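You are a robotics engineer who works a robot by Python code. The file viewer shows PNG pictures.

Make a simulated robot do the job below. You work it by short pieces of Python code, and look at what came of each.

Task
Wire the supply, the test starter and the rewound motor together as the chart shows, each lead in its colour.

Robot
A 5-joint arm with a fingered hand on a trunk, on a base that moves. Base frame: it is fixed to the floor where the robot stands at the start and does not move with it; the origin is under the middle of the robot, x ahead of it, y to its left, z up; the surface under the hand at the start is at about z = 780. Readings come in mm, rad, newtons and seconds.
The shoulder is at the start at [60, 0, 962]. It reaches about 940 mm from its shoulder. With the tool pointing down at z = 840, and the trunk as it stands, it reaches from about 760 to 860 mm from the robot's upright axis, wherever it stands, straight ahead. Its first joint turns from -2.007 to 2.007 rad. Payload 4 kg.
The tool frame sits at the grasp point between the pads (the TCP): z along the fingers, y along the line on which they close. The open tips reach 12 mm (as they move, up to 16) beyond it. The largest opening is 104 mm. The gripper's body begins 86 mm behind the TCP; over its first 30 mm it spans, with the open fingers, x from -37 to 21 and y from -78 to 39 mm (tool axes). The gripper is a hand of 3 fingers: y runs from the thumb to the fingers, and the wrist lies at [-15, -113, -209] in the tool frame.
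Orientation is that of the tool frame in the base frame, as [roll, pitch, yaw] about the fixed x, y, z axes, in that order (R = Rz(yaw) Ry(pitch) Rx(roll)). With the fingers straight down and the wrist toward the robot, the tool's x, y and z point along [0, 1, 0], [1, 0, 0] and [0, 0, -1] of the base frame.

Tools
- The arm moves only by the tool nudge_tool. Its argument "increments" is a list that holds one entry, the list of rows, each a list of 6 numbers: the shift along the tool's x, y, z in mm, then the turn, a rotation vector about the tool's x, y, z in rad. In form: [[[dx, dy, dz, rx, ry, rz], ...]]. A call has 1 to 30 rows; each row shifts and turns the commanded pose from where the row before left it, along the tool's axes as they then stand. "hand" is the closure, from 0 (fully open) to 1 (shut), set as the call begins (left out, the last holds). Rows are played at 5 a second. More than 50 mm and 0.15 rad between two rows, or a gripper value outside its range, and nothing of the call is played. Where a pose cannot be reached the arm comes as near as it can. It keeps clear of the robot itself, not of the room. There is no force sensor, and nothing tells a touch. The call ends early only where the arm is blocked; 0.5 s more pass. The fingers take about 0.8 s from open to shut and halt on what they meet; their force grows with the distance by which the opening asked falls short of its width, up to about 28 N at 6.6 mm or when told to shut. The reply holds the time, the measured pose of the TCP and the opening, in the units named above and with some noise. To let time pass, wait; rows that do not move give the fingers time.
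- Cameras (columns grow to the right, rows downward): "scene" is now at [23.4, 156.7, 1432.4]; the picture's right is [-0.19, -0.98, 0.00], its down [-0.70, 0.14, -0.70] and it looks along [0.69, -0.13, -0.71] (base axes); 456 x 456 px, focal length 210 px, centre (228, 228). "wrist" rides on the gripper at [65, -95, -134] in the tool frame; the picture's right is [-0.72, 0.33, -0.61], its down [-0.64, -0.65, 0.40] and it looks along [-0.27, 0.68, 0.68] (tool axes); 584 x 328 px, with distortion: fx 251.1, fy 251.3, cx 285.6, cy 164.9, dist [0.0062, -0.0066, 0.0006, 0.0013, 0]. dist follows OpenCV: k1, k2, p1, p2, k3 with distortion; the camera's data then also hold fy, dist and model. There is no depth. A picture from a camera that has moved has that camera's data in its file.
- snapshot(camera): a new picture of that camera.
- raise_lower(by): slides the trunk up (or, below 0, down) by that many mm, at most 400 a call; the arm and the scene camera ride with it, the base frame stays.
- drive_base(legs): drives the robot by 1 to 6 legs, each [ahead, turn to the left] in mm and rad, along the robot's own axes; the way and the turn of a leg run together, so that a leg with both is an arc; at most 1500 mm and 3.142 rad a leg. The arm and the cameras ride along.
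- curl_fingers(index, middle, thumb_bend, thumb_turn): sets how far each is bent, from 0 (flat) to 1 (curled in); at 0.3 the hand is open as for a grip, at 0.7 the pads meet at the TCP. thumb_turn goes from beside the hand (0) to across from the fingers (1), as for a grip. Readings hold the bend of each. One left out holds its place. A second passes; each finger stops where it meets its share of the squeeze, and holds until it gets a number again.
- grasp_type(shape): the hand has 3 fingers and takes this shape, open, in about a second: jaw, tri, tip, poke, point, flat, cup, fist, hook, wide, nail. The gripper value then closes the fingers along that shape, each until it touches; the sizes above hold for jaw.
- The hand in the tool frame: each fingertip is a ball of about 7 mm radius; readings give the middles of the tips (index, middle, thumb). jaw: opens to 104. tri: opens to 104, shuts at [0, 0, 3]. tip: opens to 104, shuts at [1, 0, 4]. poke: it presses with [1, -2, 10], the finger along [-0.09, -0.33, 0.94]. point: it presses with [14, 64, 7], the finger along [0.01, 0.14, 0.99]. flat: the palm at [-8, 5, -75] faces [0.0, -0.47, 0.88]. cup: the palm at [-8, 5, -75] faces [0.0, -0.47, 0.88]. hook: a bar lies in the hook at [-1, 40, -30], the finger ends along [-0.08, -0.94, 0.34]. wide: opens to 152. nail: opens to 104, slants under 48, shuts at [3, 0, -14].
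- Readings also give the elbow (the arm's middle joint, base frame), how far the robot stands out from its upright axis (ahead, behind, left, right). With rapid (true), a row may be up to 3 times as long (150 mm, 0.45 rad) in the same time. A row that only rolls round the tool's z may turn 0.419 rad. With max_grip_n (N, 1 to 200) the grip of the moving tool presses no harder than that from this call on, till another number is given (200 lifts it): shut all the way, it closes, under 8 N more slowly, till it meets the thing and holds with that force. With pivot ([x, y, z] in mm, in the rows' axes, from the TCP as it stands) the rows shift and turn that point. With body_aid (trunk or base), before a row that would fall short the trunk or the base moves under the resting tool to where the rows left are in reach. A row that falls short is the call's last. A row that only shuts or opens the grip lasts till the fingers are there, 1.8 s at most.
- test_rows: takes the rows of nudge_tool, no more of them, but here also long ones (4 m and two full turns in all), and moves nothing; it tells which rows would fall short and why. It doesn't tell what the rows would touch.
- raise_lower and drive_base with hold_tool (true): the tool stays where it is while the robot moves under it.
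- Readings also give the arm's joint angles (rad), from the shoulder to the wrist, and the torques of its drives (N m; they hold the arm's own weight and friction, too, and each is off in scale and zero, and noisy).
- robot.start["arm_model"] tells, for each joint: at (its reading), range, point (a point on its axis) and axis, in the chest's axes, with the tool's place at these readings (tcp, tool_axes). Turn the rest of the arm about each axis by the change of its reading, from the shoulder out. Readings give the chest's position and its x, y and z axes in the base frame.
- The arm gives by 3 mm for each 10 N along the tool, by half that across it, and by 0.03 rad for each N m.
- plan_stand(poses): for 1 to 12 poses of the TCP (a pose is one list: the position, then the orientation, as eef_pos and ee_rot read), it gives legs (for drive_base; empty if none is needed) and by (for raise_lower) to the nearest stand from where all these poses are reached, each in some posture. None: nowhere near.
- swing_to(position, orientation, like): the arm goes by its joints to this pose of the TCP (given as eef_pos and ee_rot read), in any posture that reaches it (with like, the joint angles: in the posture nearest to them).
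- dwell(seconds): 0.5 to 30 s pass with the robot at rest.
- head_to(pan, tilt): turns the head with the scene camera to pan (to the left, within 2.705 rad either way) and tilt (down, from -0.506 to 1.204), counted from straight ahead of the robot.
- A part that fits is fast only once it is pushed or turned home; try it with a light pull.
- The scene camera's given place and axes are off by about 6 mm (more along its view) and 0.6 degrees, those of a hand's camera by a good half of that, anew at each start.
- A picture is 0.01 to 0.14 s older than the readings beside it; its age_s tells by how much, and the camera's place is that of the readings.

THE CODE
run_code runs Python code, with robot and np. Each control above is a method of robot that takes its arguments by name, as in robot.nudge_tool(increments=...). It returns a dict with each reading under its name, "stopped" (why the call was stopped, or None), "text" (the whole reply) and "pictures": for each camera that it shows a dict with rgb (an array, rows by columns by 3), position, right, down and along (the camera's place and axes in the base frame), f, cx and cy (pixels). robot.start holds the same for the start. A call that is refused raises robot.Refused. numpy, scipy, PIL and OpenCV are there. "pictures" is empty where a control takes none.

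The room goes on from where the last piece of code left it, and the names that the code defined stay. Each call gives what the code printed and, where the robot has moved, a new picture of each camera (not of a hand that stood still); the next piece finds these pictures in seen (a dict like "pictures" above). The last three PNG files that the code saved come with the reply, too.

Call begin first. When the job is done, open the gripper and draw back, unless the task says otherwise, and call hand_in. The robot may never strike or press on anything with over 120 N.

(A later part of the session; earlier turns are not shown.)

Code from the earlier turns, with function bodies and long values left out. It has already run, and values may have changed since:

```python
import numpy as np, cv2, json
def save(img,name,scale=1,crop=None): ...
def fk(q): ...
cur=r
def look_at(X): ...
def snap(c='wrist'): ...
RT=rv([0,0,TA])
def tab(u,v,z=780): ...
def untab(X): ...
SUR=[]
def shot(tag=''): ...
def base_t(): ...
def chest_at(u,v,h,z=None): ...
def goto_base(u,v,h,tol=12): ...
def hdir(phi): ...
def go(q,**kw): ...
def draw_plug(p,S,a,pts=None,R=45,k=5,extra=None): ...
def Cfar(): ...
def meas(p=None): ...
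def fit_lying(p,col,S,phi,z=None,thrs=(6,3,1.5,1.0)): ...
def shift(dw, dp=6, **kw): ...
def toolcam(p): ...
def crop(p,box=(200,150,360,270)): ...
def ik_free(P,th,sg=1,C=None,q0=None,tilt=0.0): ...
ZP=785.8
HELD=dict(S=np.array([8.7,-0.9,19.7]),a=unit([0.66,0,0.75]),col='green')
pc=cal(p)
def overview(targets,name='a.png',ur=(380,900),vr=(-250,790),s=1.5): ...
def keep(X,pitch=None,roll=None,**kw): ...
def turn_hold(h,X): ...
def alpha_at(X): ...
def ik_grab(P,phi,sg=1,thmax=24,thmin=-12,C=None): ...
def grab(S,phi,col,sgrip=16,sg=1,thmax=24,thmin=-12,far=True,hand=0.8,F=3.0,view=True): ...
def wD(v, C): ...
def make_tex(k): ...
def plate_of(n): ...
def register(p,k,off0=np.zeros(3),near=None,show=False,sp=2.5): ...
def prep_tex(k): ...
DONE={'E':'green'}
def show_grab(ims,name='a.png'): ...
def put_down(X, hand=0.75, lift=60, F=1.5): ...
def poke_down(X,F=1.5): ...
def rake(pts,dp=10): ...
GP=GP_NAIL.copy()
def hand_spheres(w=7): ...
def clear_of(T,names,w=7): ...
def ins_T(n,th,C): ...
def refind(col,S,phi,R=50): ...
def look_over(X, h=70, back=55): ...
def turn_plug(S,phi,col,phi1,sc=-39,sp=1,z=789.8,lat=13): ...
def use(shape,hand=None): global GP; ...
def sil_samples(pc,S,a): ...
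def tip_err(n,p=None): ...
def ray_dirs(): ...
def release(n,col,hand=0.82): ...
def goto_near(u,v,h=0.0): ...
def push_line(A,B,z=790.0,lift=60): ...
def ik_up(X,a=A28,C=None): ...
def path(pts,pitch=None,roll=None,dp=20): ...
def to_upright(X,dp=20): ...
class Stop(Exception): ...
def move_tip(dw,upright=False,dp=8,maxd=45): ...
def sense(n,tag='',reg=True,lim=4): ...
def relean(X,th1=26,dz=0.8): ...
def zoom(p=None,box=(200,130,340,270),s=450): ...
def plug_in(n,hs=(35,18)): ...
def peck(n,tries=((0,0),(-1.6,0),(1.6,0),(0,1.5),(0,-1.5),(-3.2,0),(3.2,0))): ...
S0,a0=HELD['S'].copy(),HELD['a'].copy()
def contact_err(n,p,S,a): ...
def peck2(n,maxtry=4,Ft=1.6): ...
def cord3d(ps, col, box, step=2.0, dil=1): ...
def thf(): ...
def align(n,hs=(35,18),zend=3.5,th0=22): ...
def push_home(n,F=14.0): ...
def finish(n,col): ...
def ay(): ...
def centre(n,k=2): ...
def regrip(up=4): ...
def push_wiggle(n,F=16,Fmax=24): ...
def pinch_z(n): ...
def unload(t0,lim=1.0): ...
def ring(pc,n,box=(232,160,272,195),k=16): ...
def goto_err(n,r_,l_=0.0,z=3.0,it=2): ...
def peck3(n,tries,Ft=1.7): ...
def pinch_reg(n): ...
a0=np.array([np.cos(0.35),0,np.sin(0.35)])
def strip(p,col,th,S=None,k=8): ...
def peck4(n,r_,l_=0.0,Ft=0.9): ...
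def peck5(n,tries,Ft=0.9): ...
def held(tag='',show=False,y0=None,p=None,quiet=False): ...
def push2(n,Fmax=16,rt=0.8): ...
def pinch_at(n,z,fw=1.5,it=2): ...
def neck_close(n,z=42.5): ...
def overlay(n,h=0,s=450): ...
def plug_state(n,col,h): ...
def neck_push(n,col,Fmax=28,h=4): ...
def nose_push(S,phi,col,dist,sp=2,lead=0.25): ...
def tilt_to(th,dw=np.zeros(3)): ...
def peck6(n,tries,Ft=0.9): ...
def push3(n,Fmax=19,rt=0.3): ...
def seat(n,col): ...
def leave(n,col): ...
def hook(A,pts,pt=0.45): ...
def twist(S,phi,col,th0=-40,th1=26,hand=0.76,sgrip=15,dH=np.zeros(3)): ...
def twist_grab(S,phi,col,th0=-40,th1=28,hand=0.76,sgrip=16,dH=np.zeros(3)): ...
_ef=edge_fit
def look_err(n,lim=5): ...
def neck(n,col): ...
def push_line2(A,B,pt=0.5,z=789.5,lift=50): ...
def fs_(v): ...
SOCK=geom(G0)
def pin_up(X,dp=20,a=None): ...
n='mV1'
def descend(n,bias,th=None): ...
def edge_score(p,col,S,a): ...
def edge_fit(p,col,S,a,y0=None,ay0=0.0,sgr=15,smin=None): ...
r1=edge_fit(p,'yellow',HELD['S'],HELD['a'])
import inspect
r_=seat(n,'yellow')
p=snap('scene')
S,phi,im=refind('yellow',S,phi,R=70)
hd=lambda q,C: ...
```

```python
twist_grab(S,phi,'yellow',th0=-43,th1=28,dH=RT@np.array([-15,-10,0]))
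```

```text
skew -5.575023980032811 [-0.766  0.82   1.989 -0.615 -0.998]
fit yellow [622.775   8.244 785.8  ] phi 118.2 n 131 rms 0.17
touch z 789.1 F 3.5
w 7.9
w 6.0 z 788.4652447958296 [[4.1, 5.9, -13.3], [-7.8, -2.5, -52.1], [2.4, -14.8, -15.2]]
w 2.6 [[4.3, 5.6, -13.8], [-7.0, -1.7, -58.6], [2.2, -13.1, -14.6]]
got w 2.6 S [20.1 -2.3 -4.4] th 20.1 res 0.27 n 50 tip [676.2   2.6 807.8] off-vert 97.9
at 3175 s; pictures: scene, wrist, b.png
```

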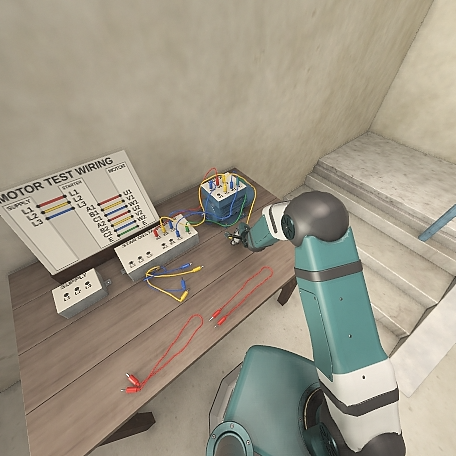

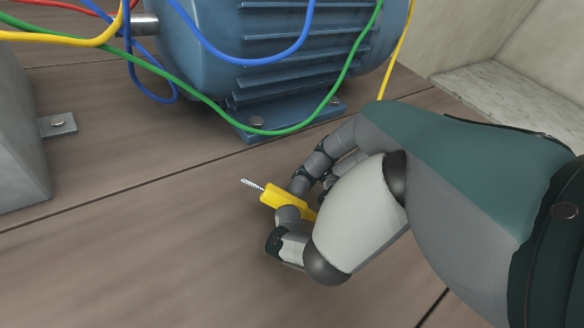

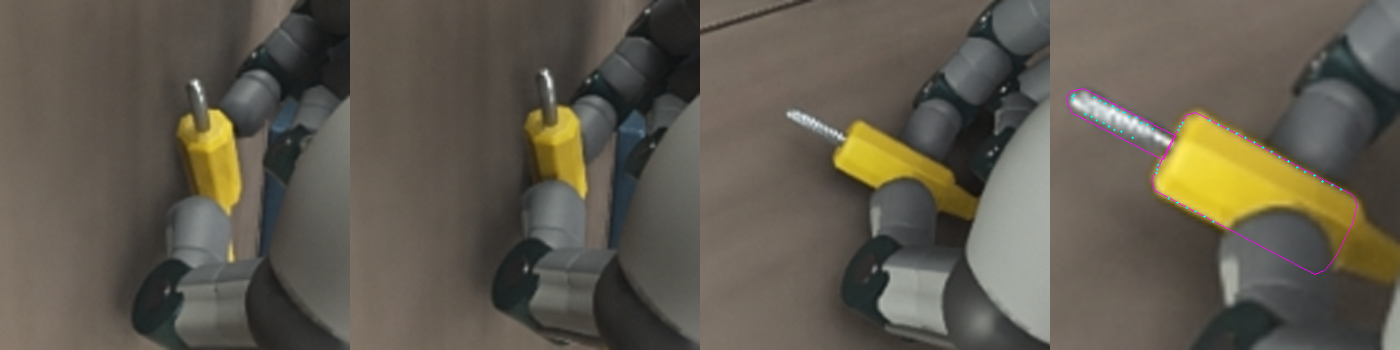

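```python
T=meas();X=(T@np.r_[GP,1])[:3];Sx=(T@np.r_[HELD['S'],1])[:3];aw=untab(T[:3,:3]@HELD['a']);phi=np.arctan2(aw[1],aw[0]);print(untab(X),np.degrees(phi))
put_down(X,hand=0.65,lift=45)
look_over(Sx-hdir(phi)*15,h=70)
S,phi,im=refind('yellow',np.r_[Sx[:2],ZP],phi);save(im,'a.png');print(untab(S),np.degrees(phi),np.degrees(alpha_at(S)),ik_grab(S-hdir(phi)*16,phi,1,28,23)[1])
```

```text
[646.539 -19.612 805.957] 34.038266145961046
touch z 787.0 F 1.6
plug yellow [649.203 -15.787 785.8  ] phi 42.0 len 37.1 wid 14.8
fit yellow [661.183  -4.93  785.8  ] phi 41.8 n 131 rms 0.20
[661.183  -4.93  785.8  ] 41.82332979708881 -19.249533536781282 {'th': np.float64(23.0), 'skew': np.float64(-2.6), 'err': np.float64(0.0)}
at 3184 s; pictures: scene, wrist, a.png
```

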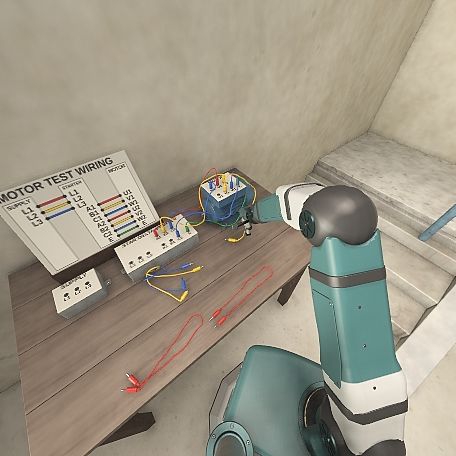

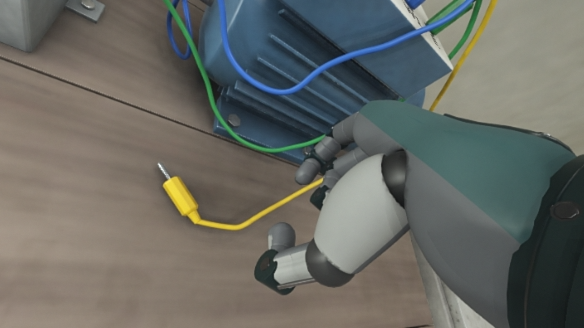

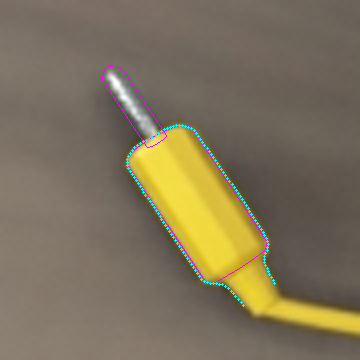

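```python
S,phi,ims=grab(S,phi,'yellow',thmin=21,thmax=28,hand=0.78,far=False);show_grab(ims);print(ay(),thf())
```

```text
fit yellow [660.769  -6.093 785.8  ] phi 41.7 n 139 rms 0.19
{'th': np.float64(21.0), 'skew': np.float64(-0.6), 'err': np.float64(0.0)}
touch z 787.6 F 3.8
w 7.9 5.0 [[4.2, 8.7, -12.9], [-9.2, -3.0, -59.1], [2.8, -13.1, -15.7]]
got w 5.0 S [15.8 -2.3 -4.9] th 26.5 res 0.14 n 38 tip [673.1   7.1 798.1] off-vert 84.6
-0.1148378306200836 26.536651845759962
at 3194 s; pictures: scene, wrist, a.png
```

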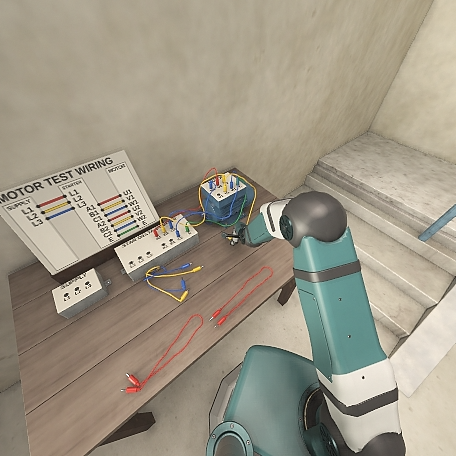

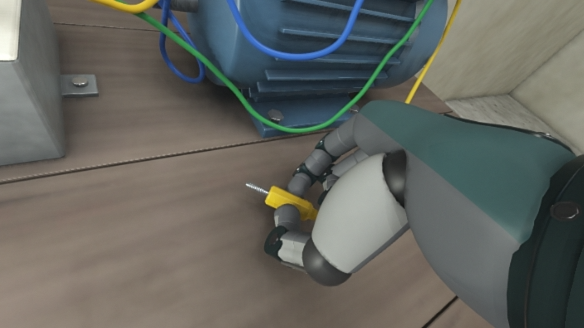

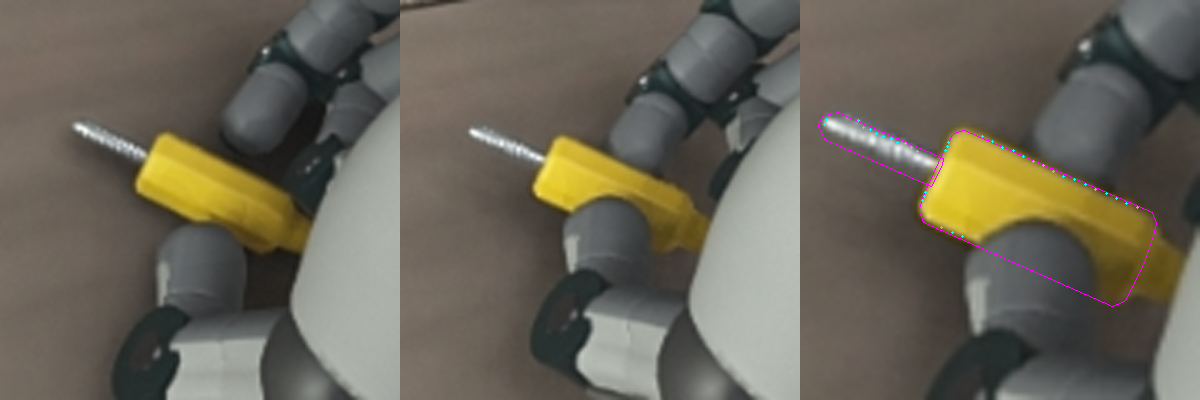

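```python
shift(RT@np.array([-30,0,40]),dp=12)
keep(tab(600,-40,900));print(cur['width'])
pin_up(tab(620,-60,1050));print(cur['width'])
pin_up(tab(660,-60,1250));print(cur['width'])
look_at(tab(720,-50,1000));p=snap('scene');save(cv2.resize(p['rgb'][110:350,110:350],(840,840),interpolation=cv2.INTER_CUBIC),'a.png');save(held('up'),'b.png')
```

```text
5.0
4.9
5.4
up w 5.4 S [16.9 -2.3 -5.6] th 24.1 res 0.06 n 50 tip [ 660.5  -57.7 1282.5] off-vert 177.3
at 3206 s; pictures: scene, wrist, a.png, b.png
```

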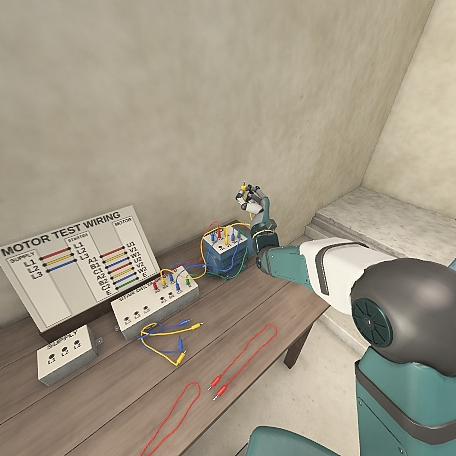

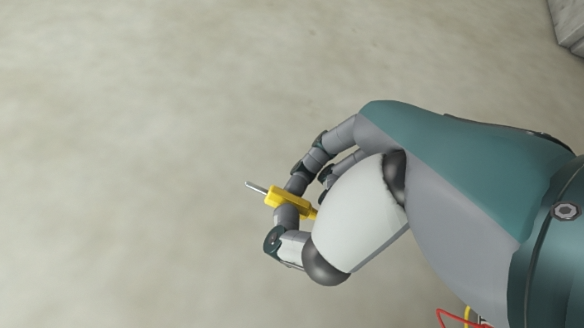

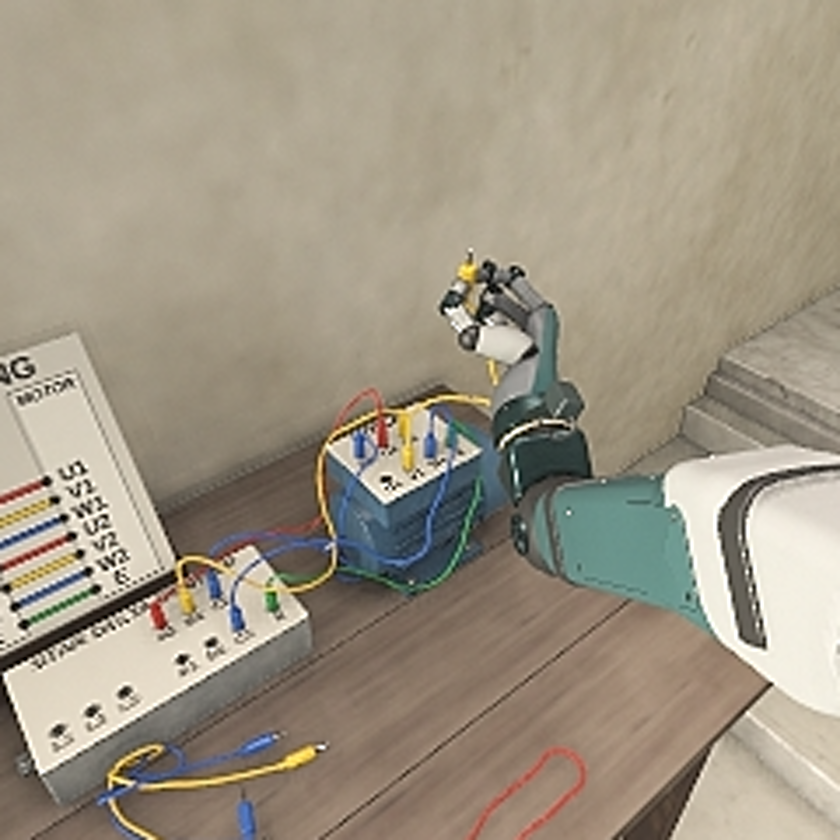

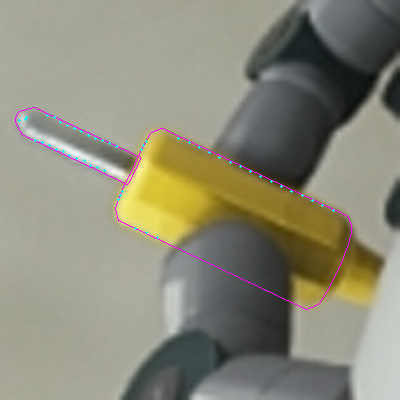

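```python
X=(meas()@np.r_[GP,1])[:3]
pin_up(tab(620,20,1230));X=(meas()@np.r_[GP,1])[:3]
for h in (-0.5,0,0.3,0.6,1.0):
    C=chest_at(50,257,h)
    try:
        r_=ins_T('B1',24,C);T=r_[0] if isinstance(r_,tuple) else r_
        print(h,clear_of(T,['C1','E','A2','B2','C2']))
    except Exception as ex: print(h,ex)
look_at(tab(720,0,1000));p=snap('scene');save(cv2.resize(p['rgb'][110:350,110:350],(840,840),interpolation=cv2.INTER_CUBIC),'a.png')
```

```text
-0.5 {'C1': 16.0, 'E': 55.3, 'A2': 5.4, 'B2': 16.6, 'C2': 42.1}
0 {'C1': 16.6, 'E': 56.6, 'A2': 5.2, 'B2': 14.8, 'C2': 40.8}
0.3 {'C1': 17.0, 'E': 57.4, 'A2': 5.2, 'B2': 13.7, 'C2': 40.0}
0.6 {'C1': 17.3, 'E': 58.1, 'A2': 5.3, 'B2': 12.7, 'C2': 39.2}
1.0 {'C1': 17.6, 'E': 58.8, 'A2': 5.4, 'B2': 11.7, 'C2': 38.6}
at 3209 s; pictures: scene, wrist, a.png
```

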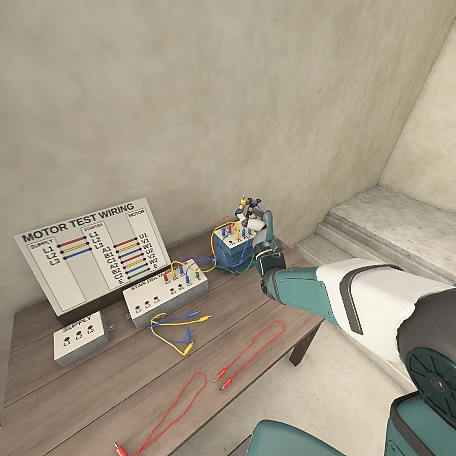

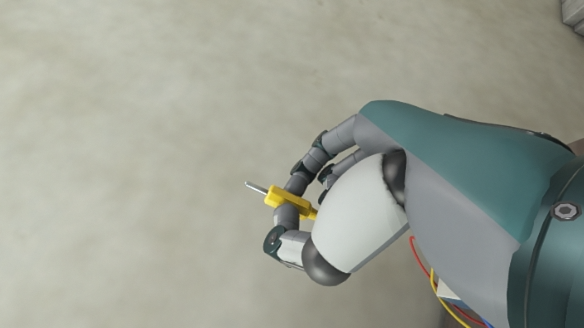

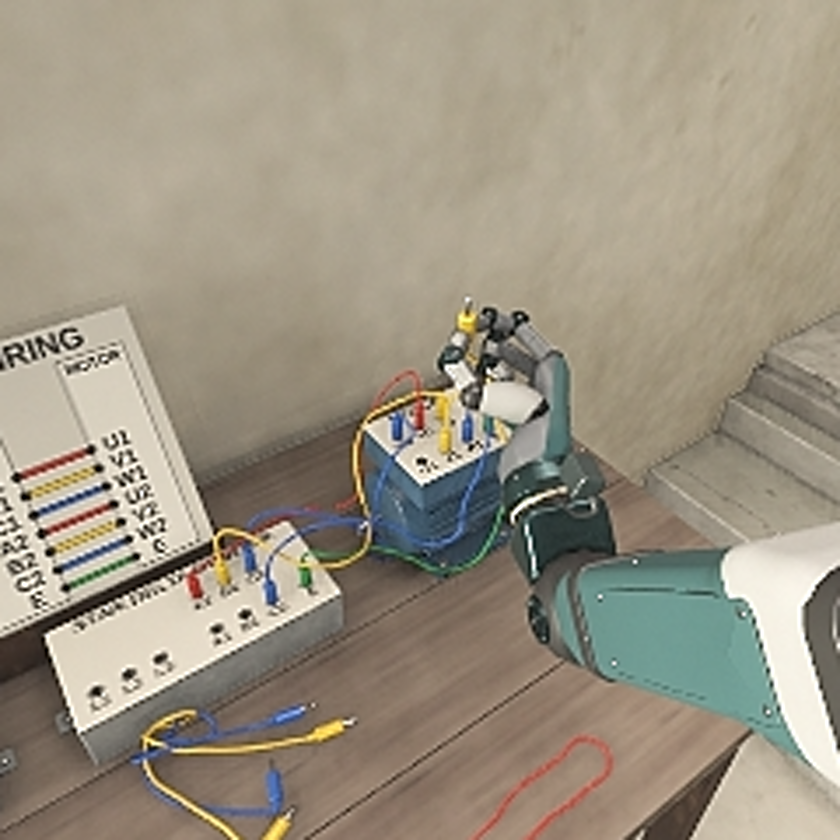

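```python
n='B1'
for h in (-1.1,-0.5,0.3):
    for th in (15,19,24):
        T,e,q=ins_T('B1',np.radians(th),chest_at(50,257,h));print(h,th,round(e,1),clear_of(T,['C1','A2','B2','C2']))
```

```text
-1.1 15 0.0 {'C1': 8.4, 'A2': 29.0, 'B2': 36.4, 'C2': 53.6}
-1.1 19 0.0 {'C1': 8.6, 'A2': 28.5, 'B2': 36.2, 'C2': 53.4}
-1.1 24 0.0 {'C1': 8.9, 'A2': 26.6, 'B2': 35.9, 'C2': 53.2}
-0.5 15 0.0 {'C1': 9.3, 'A2': 28.1, 'B2': 35.4, 'C2': 53.2}
-0.5 19 0.0 {'C1': 9.5, 'A2': 27.4, 'B2': 35.3, 'C2': 53.0}
-0.5 24 0.0 {'C1': 9.8, 'A2': 25.6, 'B2': 34.9, 'C2': 52.8}
0.3 15 0.0 {'C1': 11.1, 'A2': 26.4, 'B2': 33.4, 'C2': 52.3}
0.3 19 0.0 {'C1': 11.2, 'A2': 25.2, 'B2': 33.3, 'C2': 52.2}
0.3 24 0.0 {'C1': 11.5, 'A2': 23.6, 'B2': 32.9, 'C2': 51.9}
at 3209 s; pictures: none, as the robot has not moved
```

```python
X=(meas()@np.r_[GP,1])[:3]
turn_hold(0.3,X);print(base_t(),cur['width'])
pin_up(tab(620,120,1200));print(cur['width']);held('c')
to_upright(SOCK[n]+RT@np.array([-110,-30,200]));print(cur['width']);save(held('d'),'b.png')
look_at(tab(720,80,950));p=snap('scene');save(cv2.resize(p['rgb'][110:350,110:350],(840,840),interpolation=cv2.INTER_CUBIC),'a.png')
```

```text
[ 48.53  252.499   0.301] 5.0
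5.1
c w 5.1 S [15.6 -2.3 -5.1] th 25.8 res 0.12 n 50 tip [ 623.8  122.8 1231.4] off-vert 178.6
5.1
d w 5.1 S [17.1 -2.3 -6.1] th 22.8 res 0.11 n 50 tip [ 656.6  178.3 1048.3] off-vert 3.2
at 3251 s; pictures: scene, wrist, b.png, a.png
```

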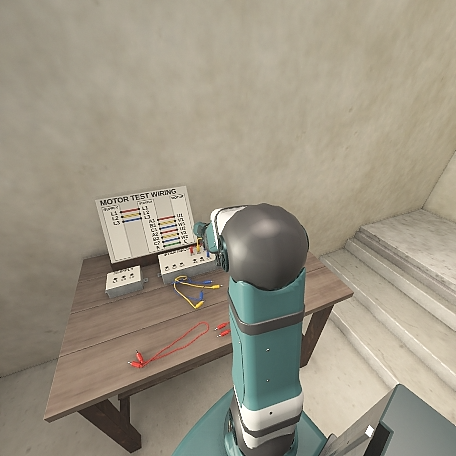

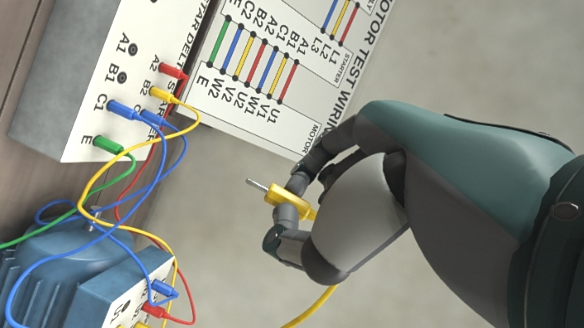

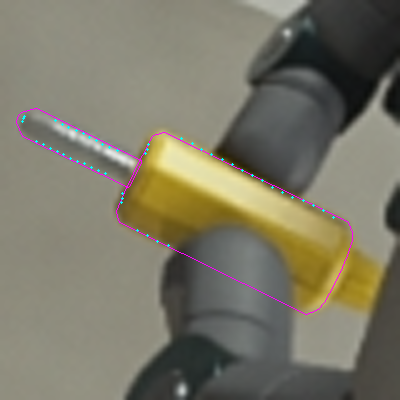

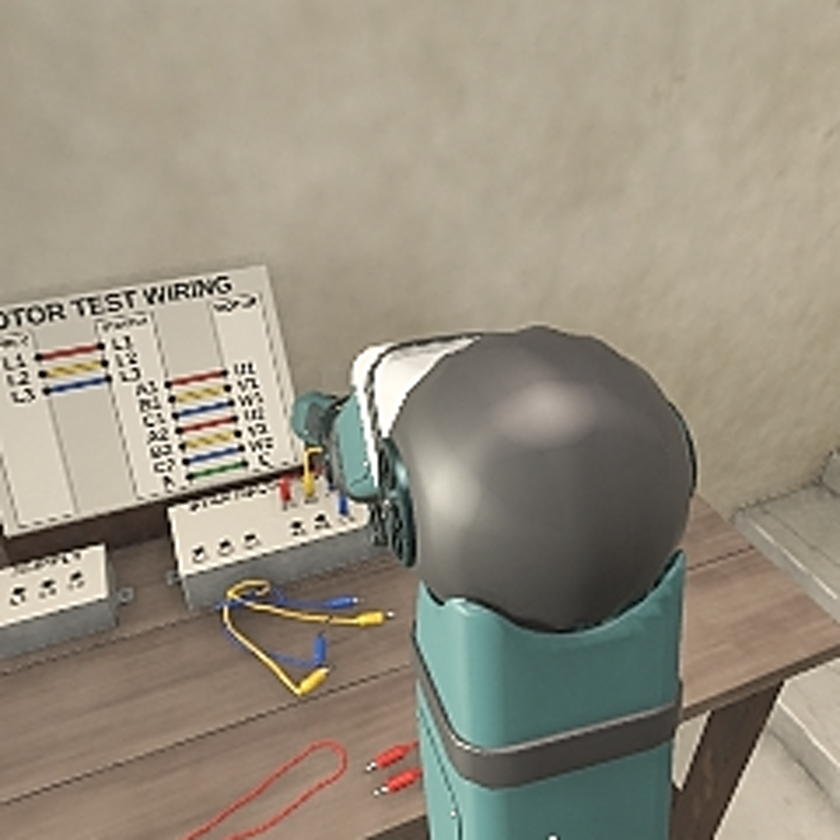

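```python
to_upright(SOCK[n]+RT@np.array([-60,0,110]));held('e')
to_upright(SOCK[n]+[0,0,60]);HELD['off']=np.zeros(3);HELD['freeze']=False
sense(n,'60',lim=8);descend(n,2.0);save(zoom(),'a.png');print(cur['fingertips'])
```

```text
e w 5.1 S [17.9 -2.3 -7.1] th 19.1 res 0.10 n 50 tip [707.8 206.3 957.6] off-vert 3.3
60 w 5.1 S [21.6 -2.3 -5.7] th 18.8 res 0.10 n 44 tip [768.3 206.1 906.2] off-vert 0.5
   err [ 0.573 -0.548 54.589] cc 0.97 n 18090 off [ 0.156 -0.873 -0.898]
35 w 5.1 S [22.4 -2.3 -5.6] th 18.4 res 0.10 n 44 tip [770.2 206.5 885.3] off-vert 0.3
   err [ 2.121  0.097 34.262] cc 0.96 n 13582 off [-0.36  -0.157 -0.511]
13 w 5.1 S [22.4 -2.3 -5.6] th 19.0 res 0.07 n 46 tip [770.1 205.5 864.3] off-vert 0.5
   err [ 2.34  -0.617 13.198] cc 0.93 n 8686 off [-0.759  0.464 -0.908]
ay -0.05
[[4.9, 8.9, -13.0], [-9.0, -2.2, -59.1], [4.5, -13.5, -15.0]]
at 3257 s; pictures: scene, wrist, b.png, a.png
```

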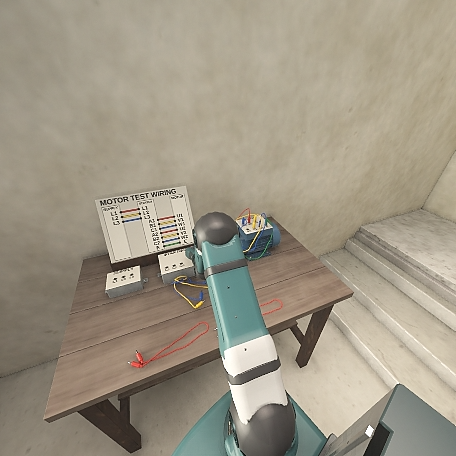

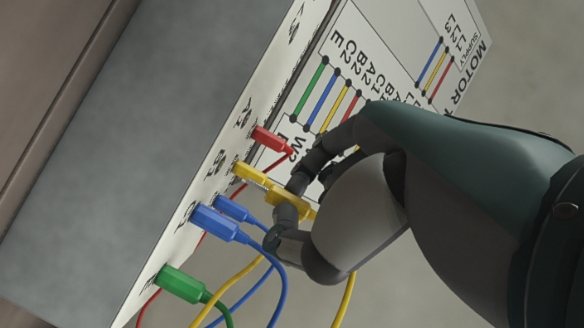

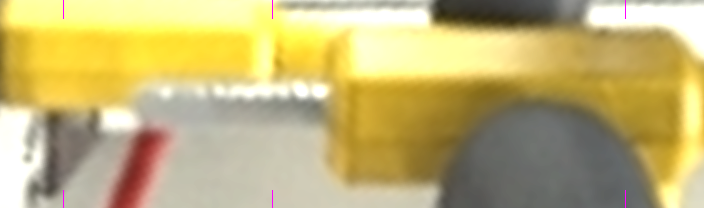

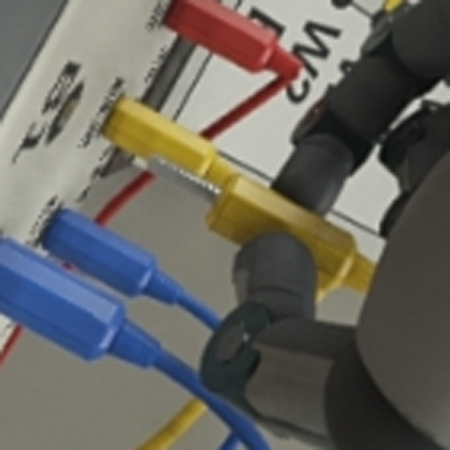

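```python
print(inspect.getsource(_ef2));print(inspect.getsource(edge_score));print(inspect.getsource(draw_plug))
p=shot('z');th=np.radians(19);S0=np.array([17.9,-2.3,-7.1]);a0=np.array([np.cos(th),0,np.sin(th)])
r1=_ef2(p,'yellow',S0,a0,y0=-2.3);r2=_ef(p,'yellow',S0,a0,y0=-2.3)
for r in (r1,r2): print(r[0],np.degrees(np.arctan2(r[1][2],r[1][0])),r[3],r[4])
pc=toolcam(p);save(np.hstack([cv2.resize(draw_plug(pc,S0,a0,k=8,R=40),(500,500)),cv2.resize(r1[2],(500,500)),cv2.resize(r2[2],(500,500))]),'a.png')
```

```text
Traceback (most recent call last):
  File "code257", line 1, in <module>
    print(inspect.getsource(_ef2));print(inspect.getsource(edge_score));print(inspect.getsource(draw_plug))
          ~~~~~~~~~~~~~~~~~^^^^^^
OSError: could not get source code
at 3257 s; pictures: none, as the robot has not moved
```

```python
p=shot('z');th=np.radians(19);S0=np.array([17.9,-2.3,-7.1]);a0=np.array([np.cos(th),0,np.sin(th)])
r1=_ef2(p,'yellow',S0,a0,y0=-2.3);r2=_ef(p,'yellow',S0,a0,y0=-2.3)
for r in (r1,r2): print(r[0],np.degrees(np.arctan2(r[1][2],r[1][0])),r[3],r[4])
pc=toolcam(p);save(np.hstack([cv2.resize(draw_plug(pc,S0,a0,k=8,R=40),(500,500)),cv2.resize(r1[2],(500,500)),cv2.resize(r2[2],(500,500))]),'a.png')
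```

```text
[17.897 -2.299 -7.131] 18.92277713181485 0.09889182038372821 50
[17.896 -2.299 -7.137] 18.77586044453787 0.12716340249944474 50
at 3257 s; pictures: a.png
```

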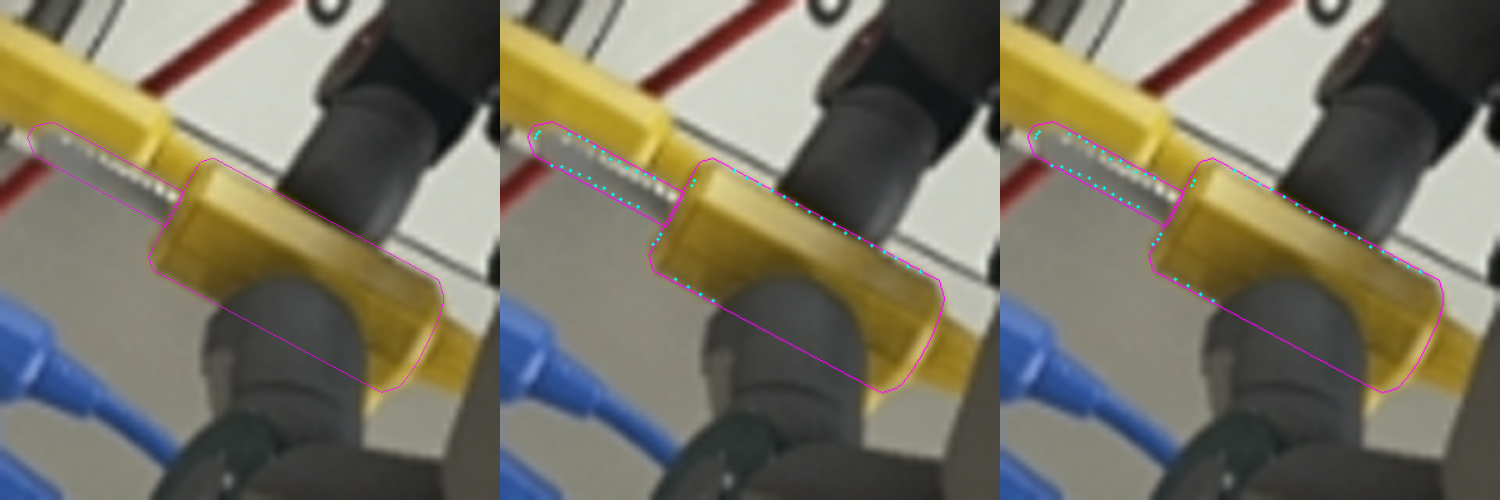

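```python
HELD.update(S=r1[0],a=r1[1],freeze=True)
e,p=look_err(n);print(untab(e))
move_tip(np.array([0,0,12])+ray_dirs()[0]*1-e)
st,ims=peck6(n,[1.0,-0.7,2.7]);print(st);save(np.hstack(ims),'a.png')
```

```text
[ 2.214 -0.515 18.062]
1.0 in pre 1.3 -0.0 0.9 | -0.8/-0.2 -2.6/-0.3 -2.9/-0.2 -3.9/-0.0 -3.8/0.2 -4.5/1.2 -6.2/1.7 | kin 1.1 0.5 img 2.2 0.4 z -4.5 dS [-0.6 -0.  -0. ] 5.0 ay -0.05 th 19
in
at 3268 s; pictures: scene, wrist, a.png
```

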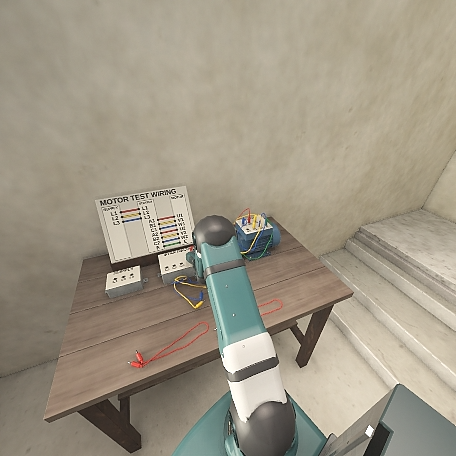

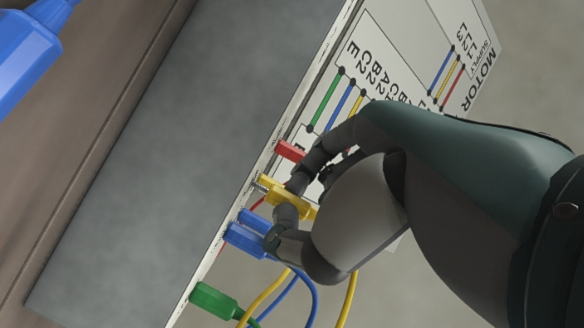

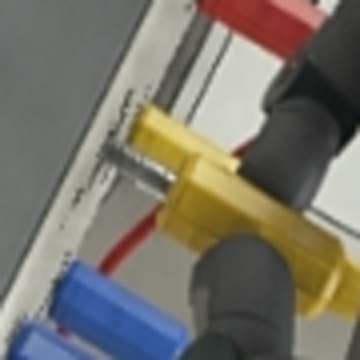

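```python
r_=seat(n,'yellow');print(r_)
```

```text
push -5.8/2.9 -7.1/2.5 -8.0/3.3 -9.9/1.9 -10.4/2.7 -12.2/3.8 -13.3/5.5 -14.1/6.9 -15.1/9.2 -15.6/9.9 -18.0/8.2 -18.4/7.8 -19.4/9.3 -19.6/11.3 -20.1/13.1 ray 0.2 lat -0.0 snap True
back -19.8/11.9 -18.9/9.2 -18.8/5.4 -17.9/0.9 -16.8/-0.9 -17.0/-4.0
  pinch [ 0.6 -0.7 16.7]
  pinch [ 1.  -1.  42.8]
top 28.0 lat 2.0
(True, np.float64(28.0))
at 3284 s; pictures: scene, wrist, a.png
```

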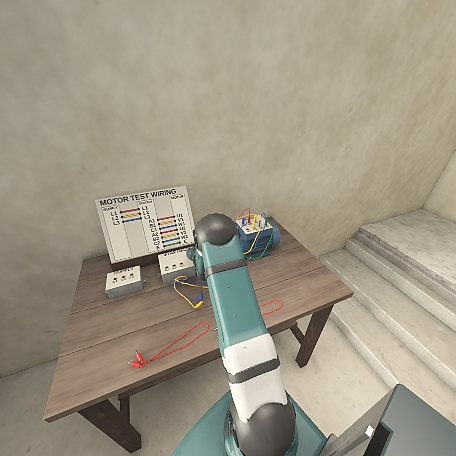

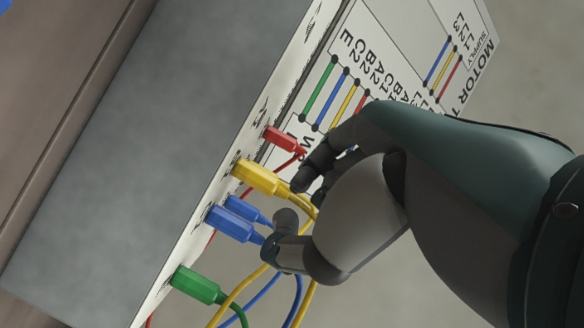

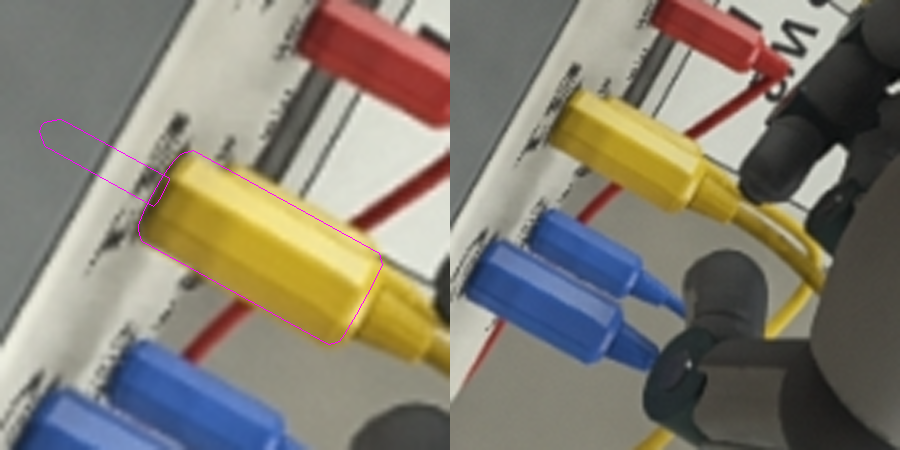

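```python
leave(n,'yellow');HELD['freeze']=False
shift(RT@np.array([-60,0,80]),dp=20)
keep(tab(600,150,1080))
acc=overview([(tab(720,60,850),380,0.9,-1.2),(tab(480,130,780),380,1.2,-1.2)],name='a.png',ur=(360,900),vr=(-250,450),s=1.6)
save(SUR[-2]['rgb'],'b.png',scale=1.7)
```

```text
at 3294 s; pictures: scene, wrist, a.png, b.png
```

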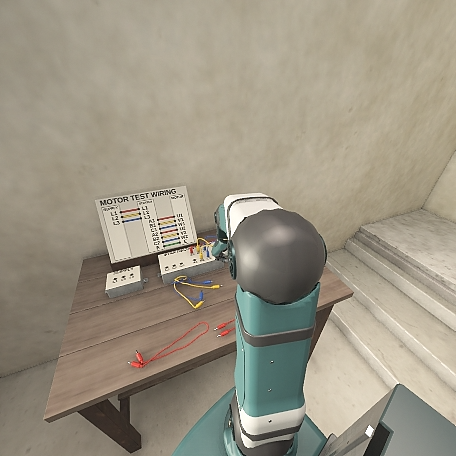

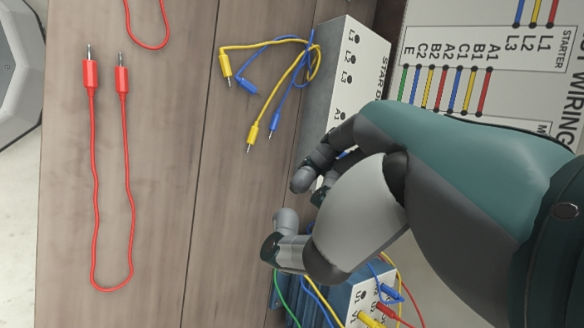

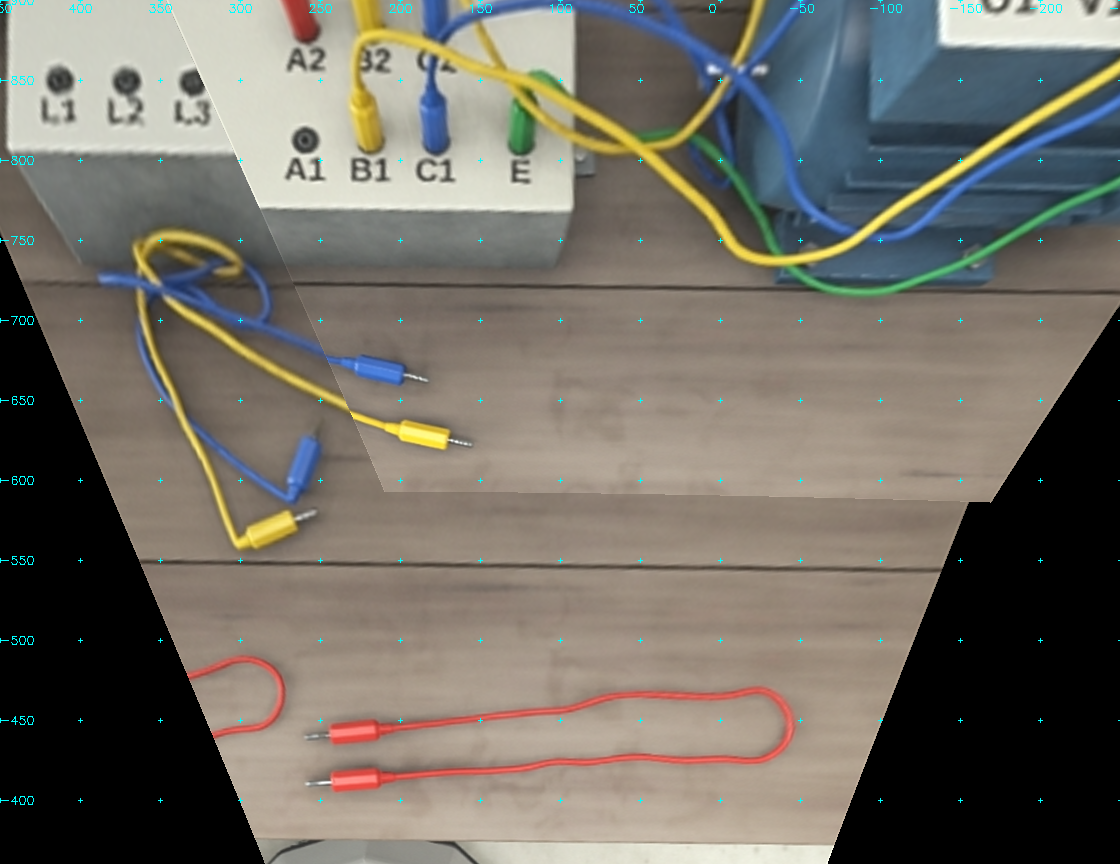

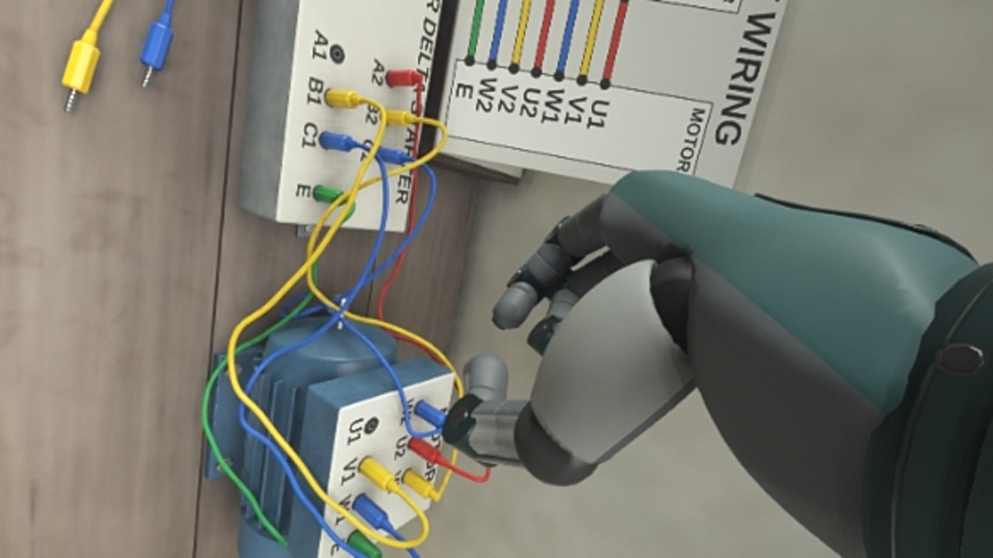

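```python
X=tab(520,200,1000);keep(X);turn_hold(-0.6,X);print(base_t())
use('poke')
S=tab(442,243,ZP);phi=np.radians(93)
look_over(S-hdir(phi)*15,h=80);S,phi,im=refind('red',S,phi,R=18);print(untab(S),np.degrees(phi));save(im,'a.png')
```

```text
[ 46.775 253.254  -0.592]
plug red [441.115 225.72  785.8  ] phi -83.3 len 31.3 wid 13.0
fit red [442.618 212.785 785.8  ] phi -83.6 n 106 rms 0.23
[442.618 212.785 785.8  ] -83.63371738759983
at 3316 s; pictures: scene, wrist, a.png
```

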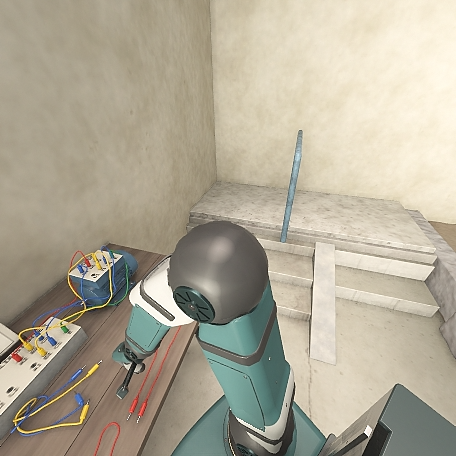

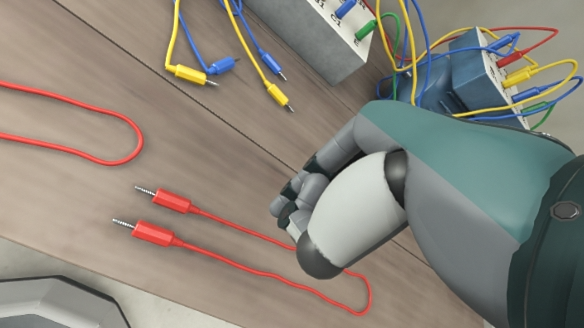

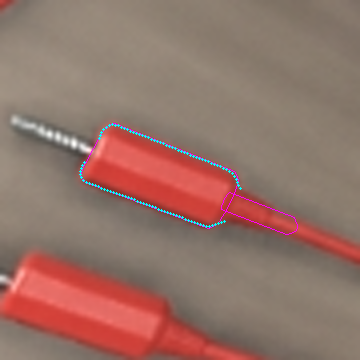

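```python
p=SUR[-1]
S,phi,im=fit_lying(p,'red',tab(439.5,242,ZP),np.radians(96),z=ZP)
S2,phi2,im2=fit_lying(p,'red',tab(411,242,ZP),np.radians(95),z=ZP)
A=(S+S2)/2+hdir(phi)*11;B=A+hdir(np.radians(-17))*72;print(untab(A),untab(B))
push_line(A,B,z=789.3,lift=45)
S1=S+hdir(np.radians(-10))*60;look_over(S1-hdir(phi)*15,h=80)
S,phi,im=refind('red',S1,np.radians(75),R=35);save(im,'a.png');print(untab(S),np.degrees(phi))
```

```text
fit red [439.477 241.618 785.8  ] phi 96.0 n 128 rms 0.19
fit red [410.18  240.837 785.8  ] phi 94.5 n 140 rms 0.18
[423.675 252.167 785.8  ] [492.529 231.116 785.8  ]
follow short 2.7
F -0.4 -2.6
plug red [488.392 210.595 785.8  ] phi 70.2 len 33.7 wid 13.3
fit red [493.825 225.704 785.8  ] phi 70.0 n 113 rms 0.21
[493.825 225.704 785.8  ] 69.96908754321478
at 3325 s; pictures: scene, wrist, a.png
```

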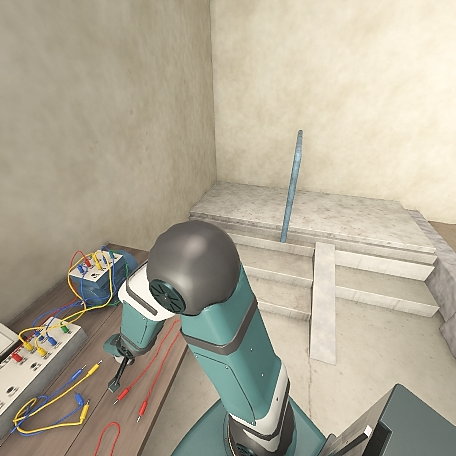

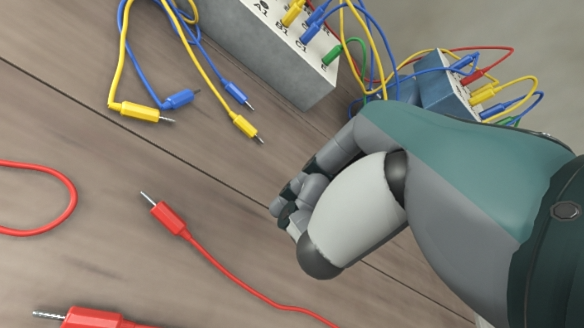

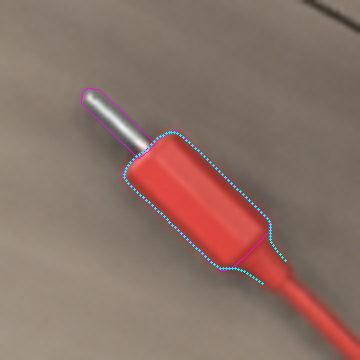

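```python
shift([0,0,40],dp=20);use('nail',0.78)
info=ik_grab(S-hdir(phi)*16,phi,1,28,22)[1];print(np.degrees(alpha_at(S)),info)
if -8<info['skew']<10 and info['err']<1:
    S,phi,ims=grab(S,phi,'red',thmin=22,thmax=28,hand=0.78,far=False);show_grab(ims);print(ay(),thf())
```

```text
0.8316081733290553 {'th': np.float64(22.0), 'skew': np.float64(-11.9), 'err': np.float64(1.6)}
at 3329 s; pictures: scene, wrist
```

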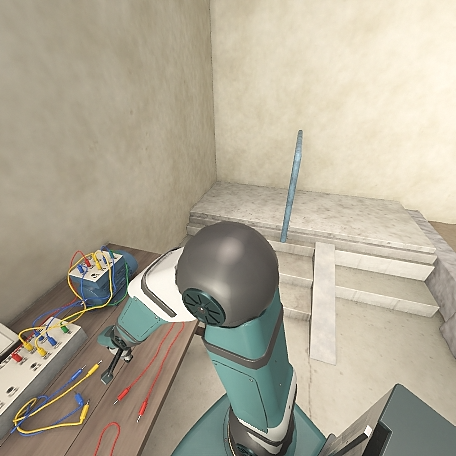

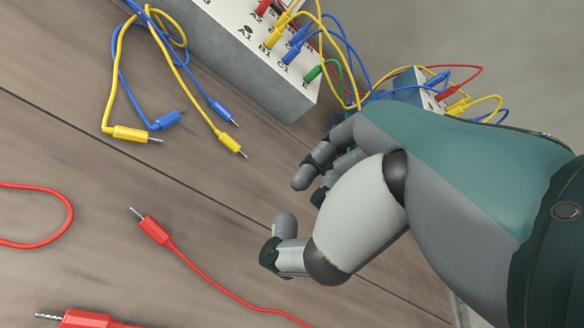

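```python
keep(tab(500,200,1020))
goto_base(5,130,-0.7)
info=ik_grab(S-hdir(phi)*16,phi,1,28,22)[1];print(np.degrees(alpha_at(S)),info)
if -5<info['skew']<10 and info['err']<1:
    go(ik_grab(S+[0,0,200],phi,1,28,22)[0])
    S,phi,ims=grab(S,phi,'red',thmin=22,thmax=28,hand=0.78,far=True);show_grab(ims);print(ay(),thf())
```

```text
base [  4.967 134.24 ] -40.107045659157635
16.43879137661465 {'th': np.float64(26.8), 'skew': np.float64(-0.0), 'err': np.float64(0.0)}
fit red [494.667 226.932 785.8  ] phi 70.0 n 133 rms 0.19
{'th': np.float64(26.9), 'skew': np.float64(0.0), 'err': np.float64(0.0)}
touch z 788.3 F 4.0
w 8.6 6.2 [[5.1, 8.9, -12.6], [-9.5, -2.8, -58.2], [2.4, -12.7, -14.9]]
got w 6.2 S [15.3 -2.3 -2.9] th 36.8 res 0.17 n 47 tip [498.9 243.8 796.8] off-vert 80.1
-0.16388165984129244 36.82946528063684
at 3351 s; pictures: scene, wrist, a.png
```

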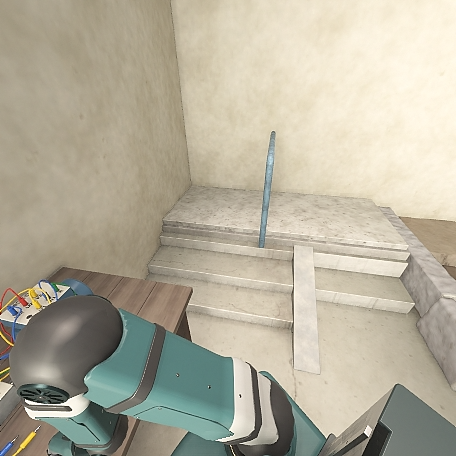

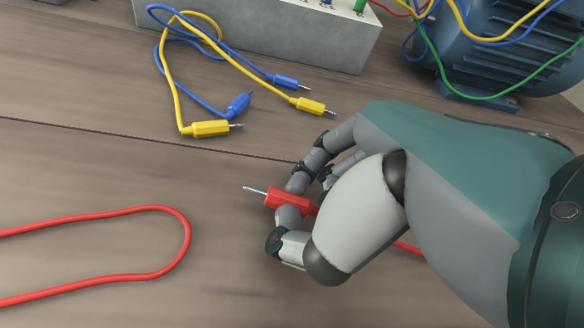

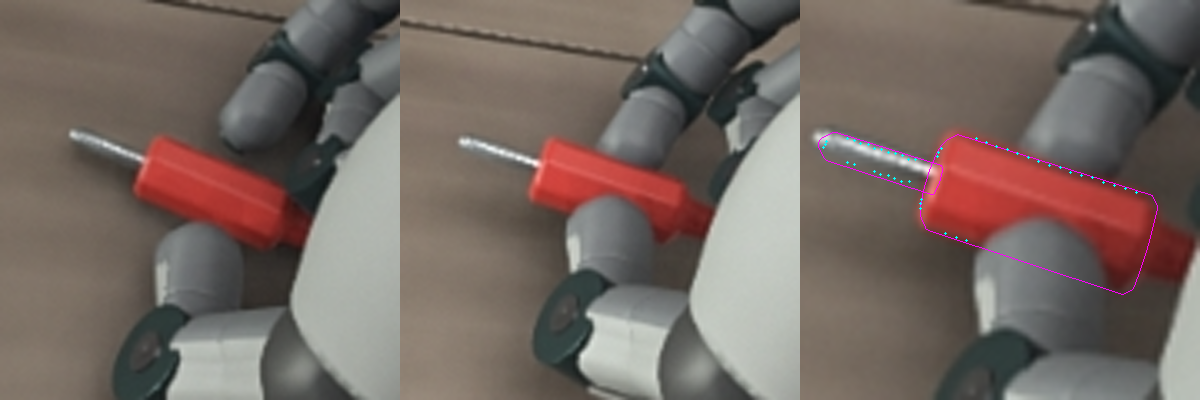

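```python
n='mU1'
for th in (18,24,30):
    T,e,q=ins_T(n,np.radians(th),Cfar());print(th,round(e,1),clear_of(T,['mV1','mW1','mW2','mU2','mV2']))
keep(tab(520,170,880));held('a')
keep(tab(560,80,1000));held('b')
to_upright(SOCK[n]+RT@np.array([-130,20,110]));save(held('c'),'b.png')
look_at(tab(620,80,850));p=snap('scene');save(cv2.resize(p['rgb'][110:350,110:350],(840,840),interpolation=cv2.INTER_CUBIC),'a.png')
```

```text
18 0.0 {'mV1': 13.0, 'mW1': 40.9, 'mW2': 27.4, 'mU2': 48.3, 'mV2': 72.8}
24 0.0 {'mV1': 13.3, 'mW1': 41.3, 'mW2': 27.0, 'mU2': 48.0, 'mV2': 72.9}
30 0.0 {'mV1': 13.6, 'mW1': 41.8, 'mW2': 24.6, 'mU2': 47.6, 'mV2': 73.1}
a w 6.2 S [15.5 -2.3 -3.2] th 35.8 res 0.22 n 50 tip [531.7 202.5 873.3] off-vert 81.3
b w 6.2 S [16.6 -2.3 -4. ] th 32.2 res 0.22 n 48 tip [580.3 107.6 994.8] off-vert 84.9
c w 6.2 S [18.3 -2.3 -6.3] th 24.7 res 0.08 n 51 tip [ 632.4  -13.8 1065.7] off-vert 7.4
at 3363 s; pictures: scene, wrist, b.png, a.png
```

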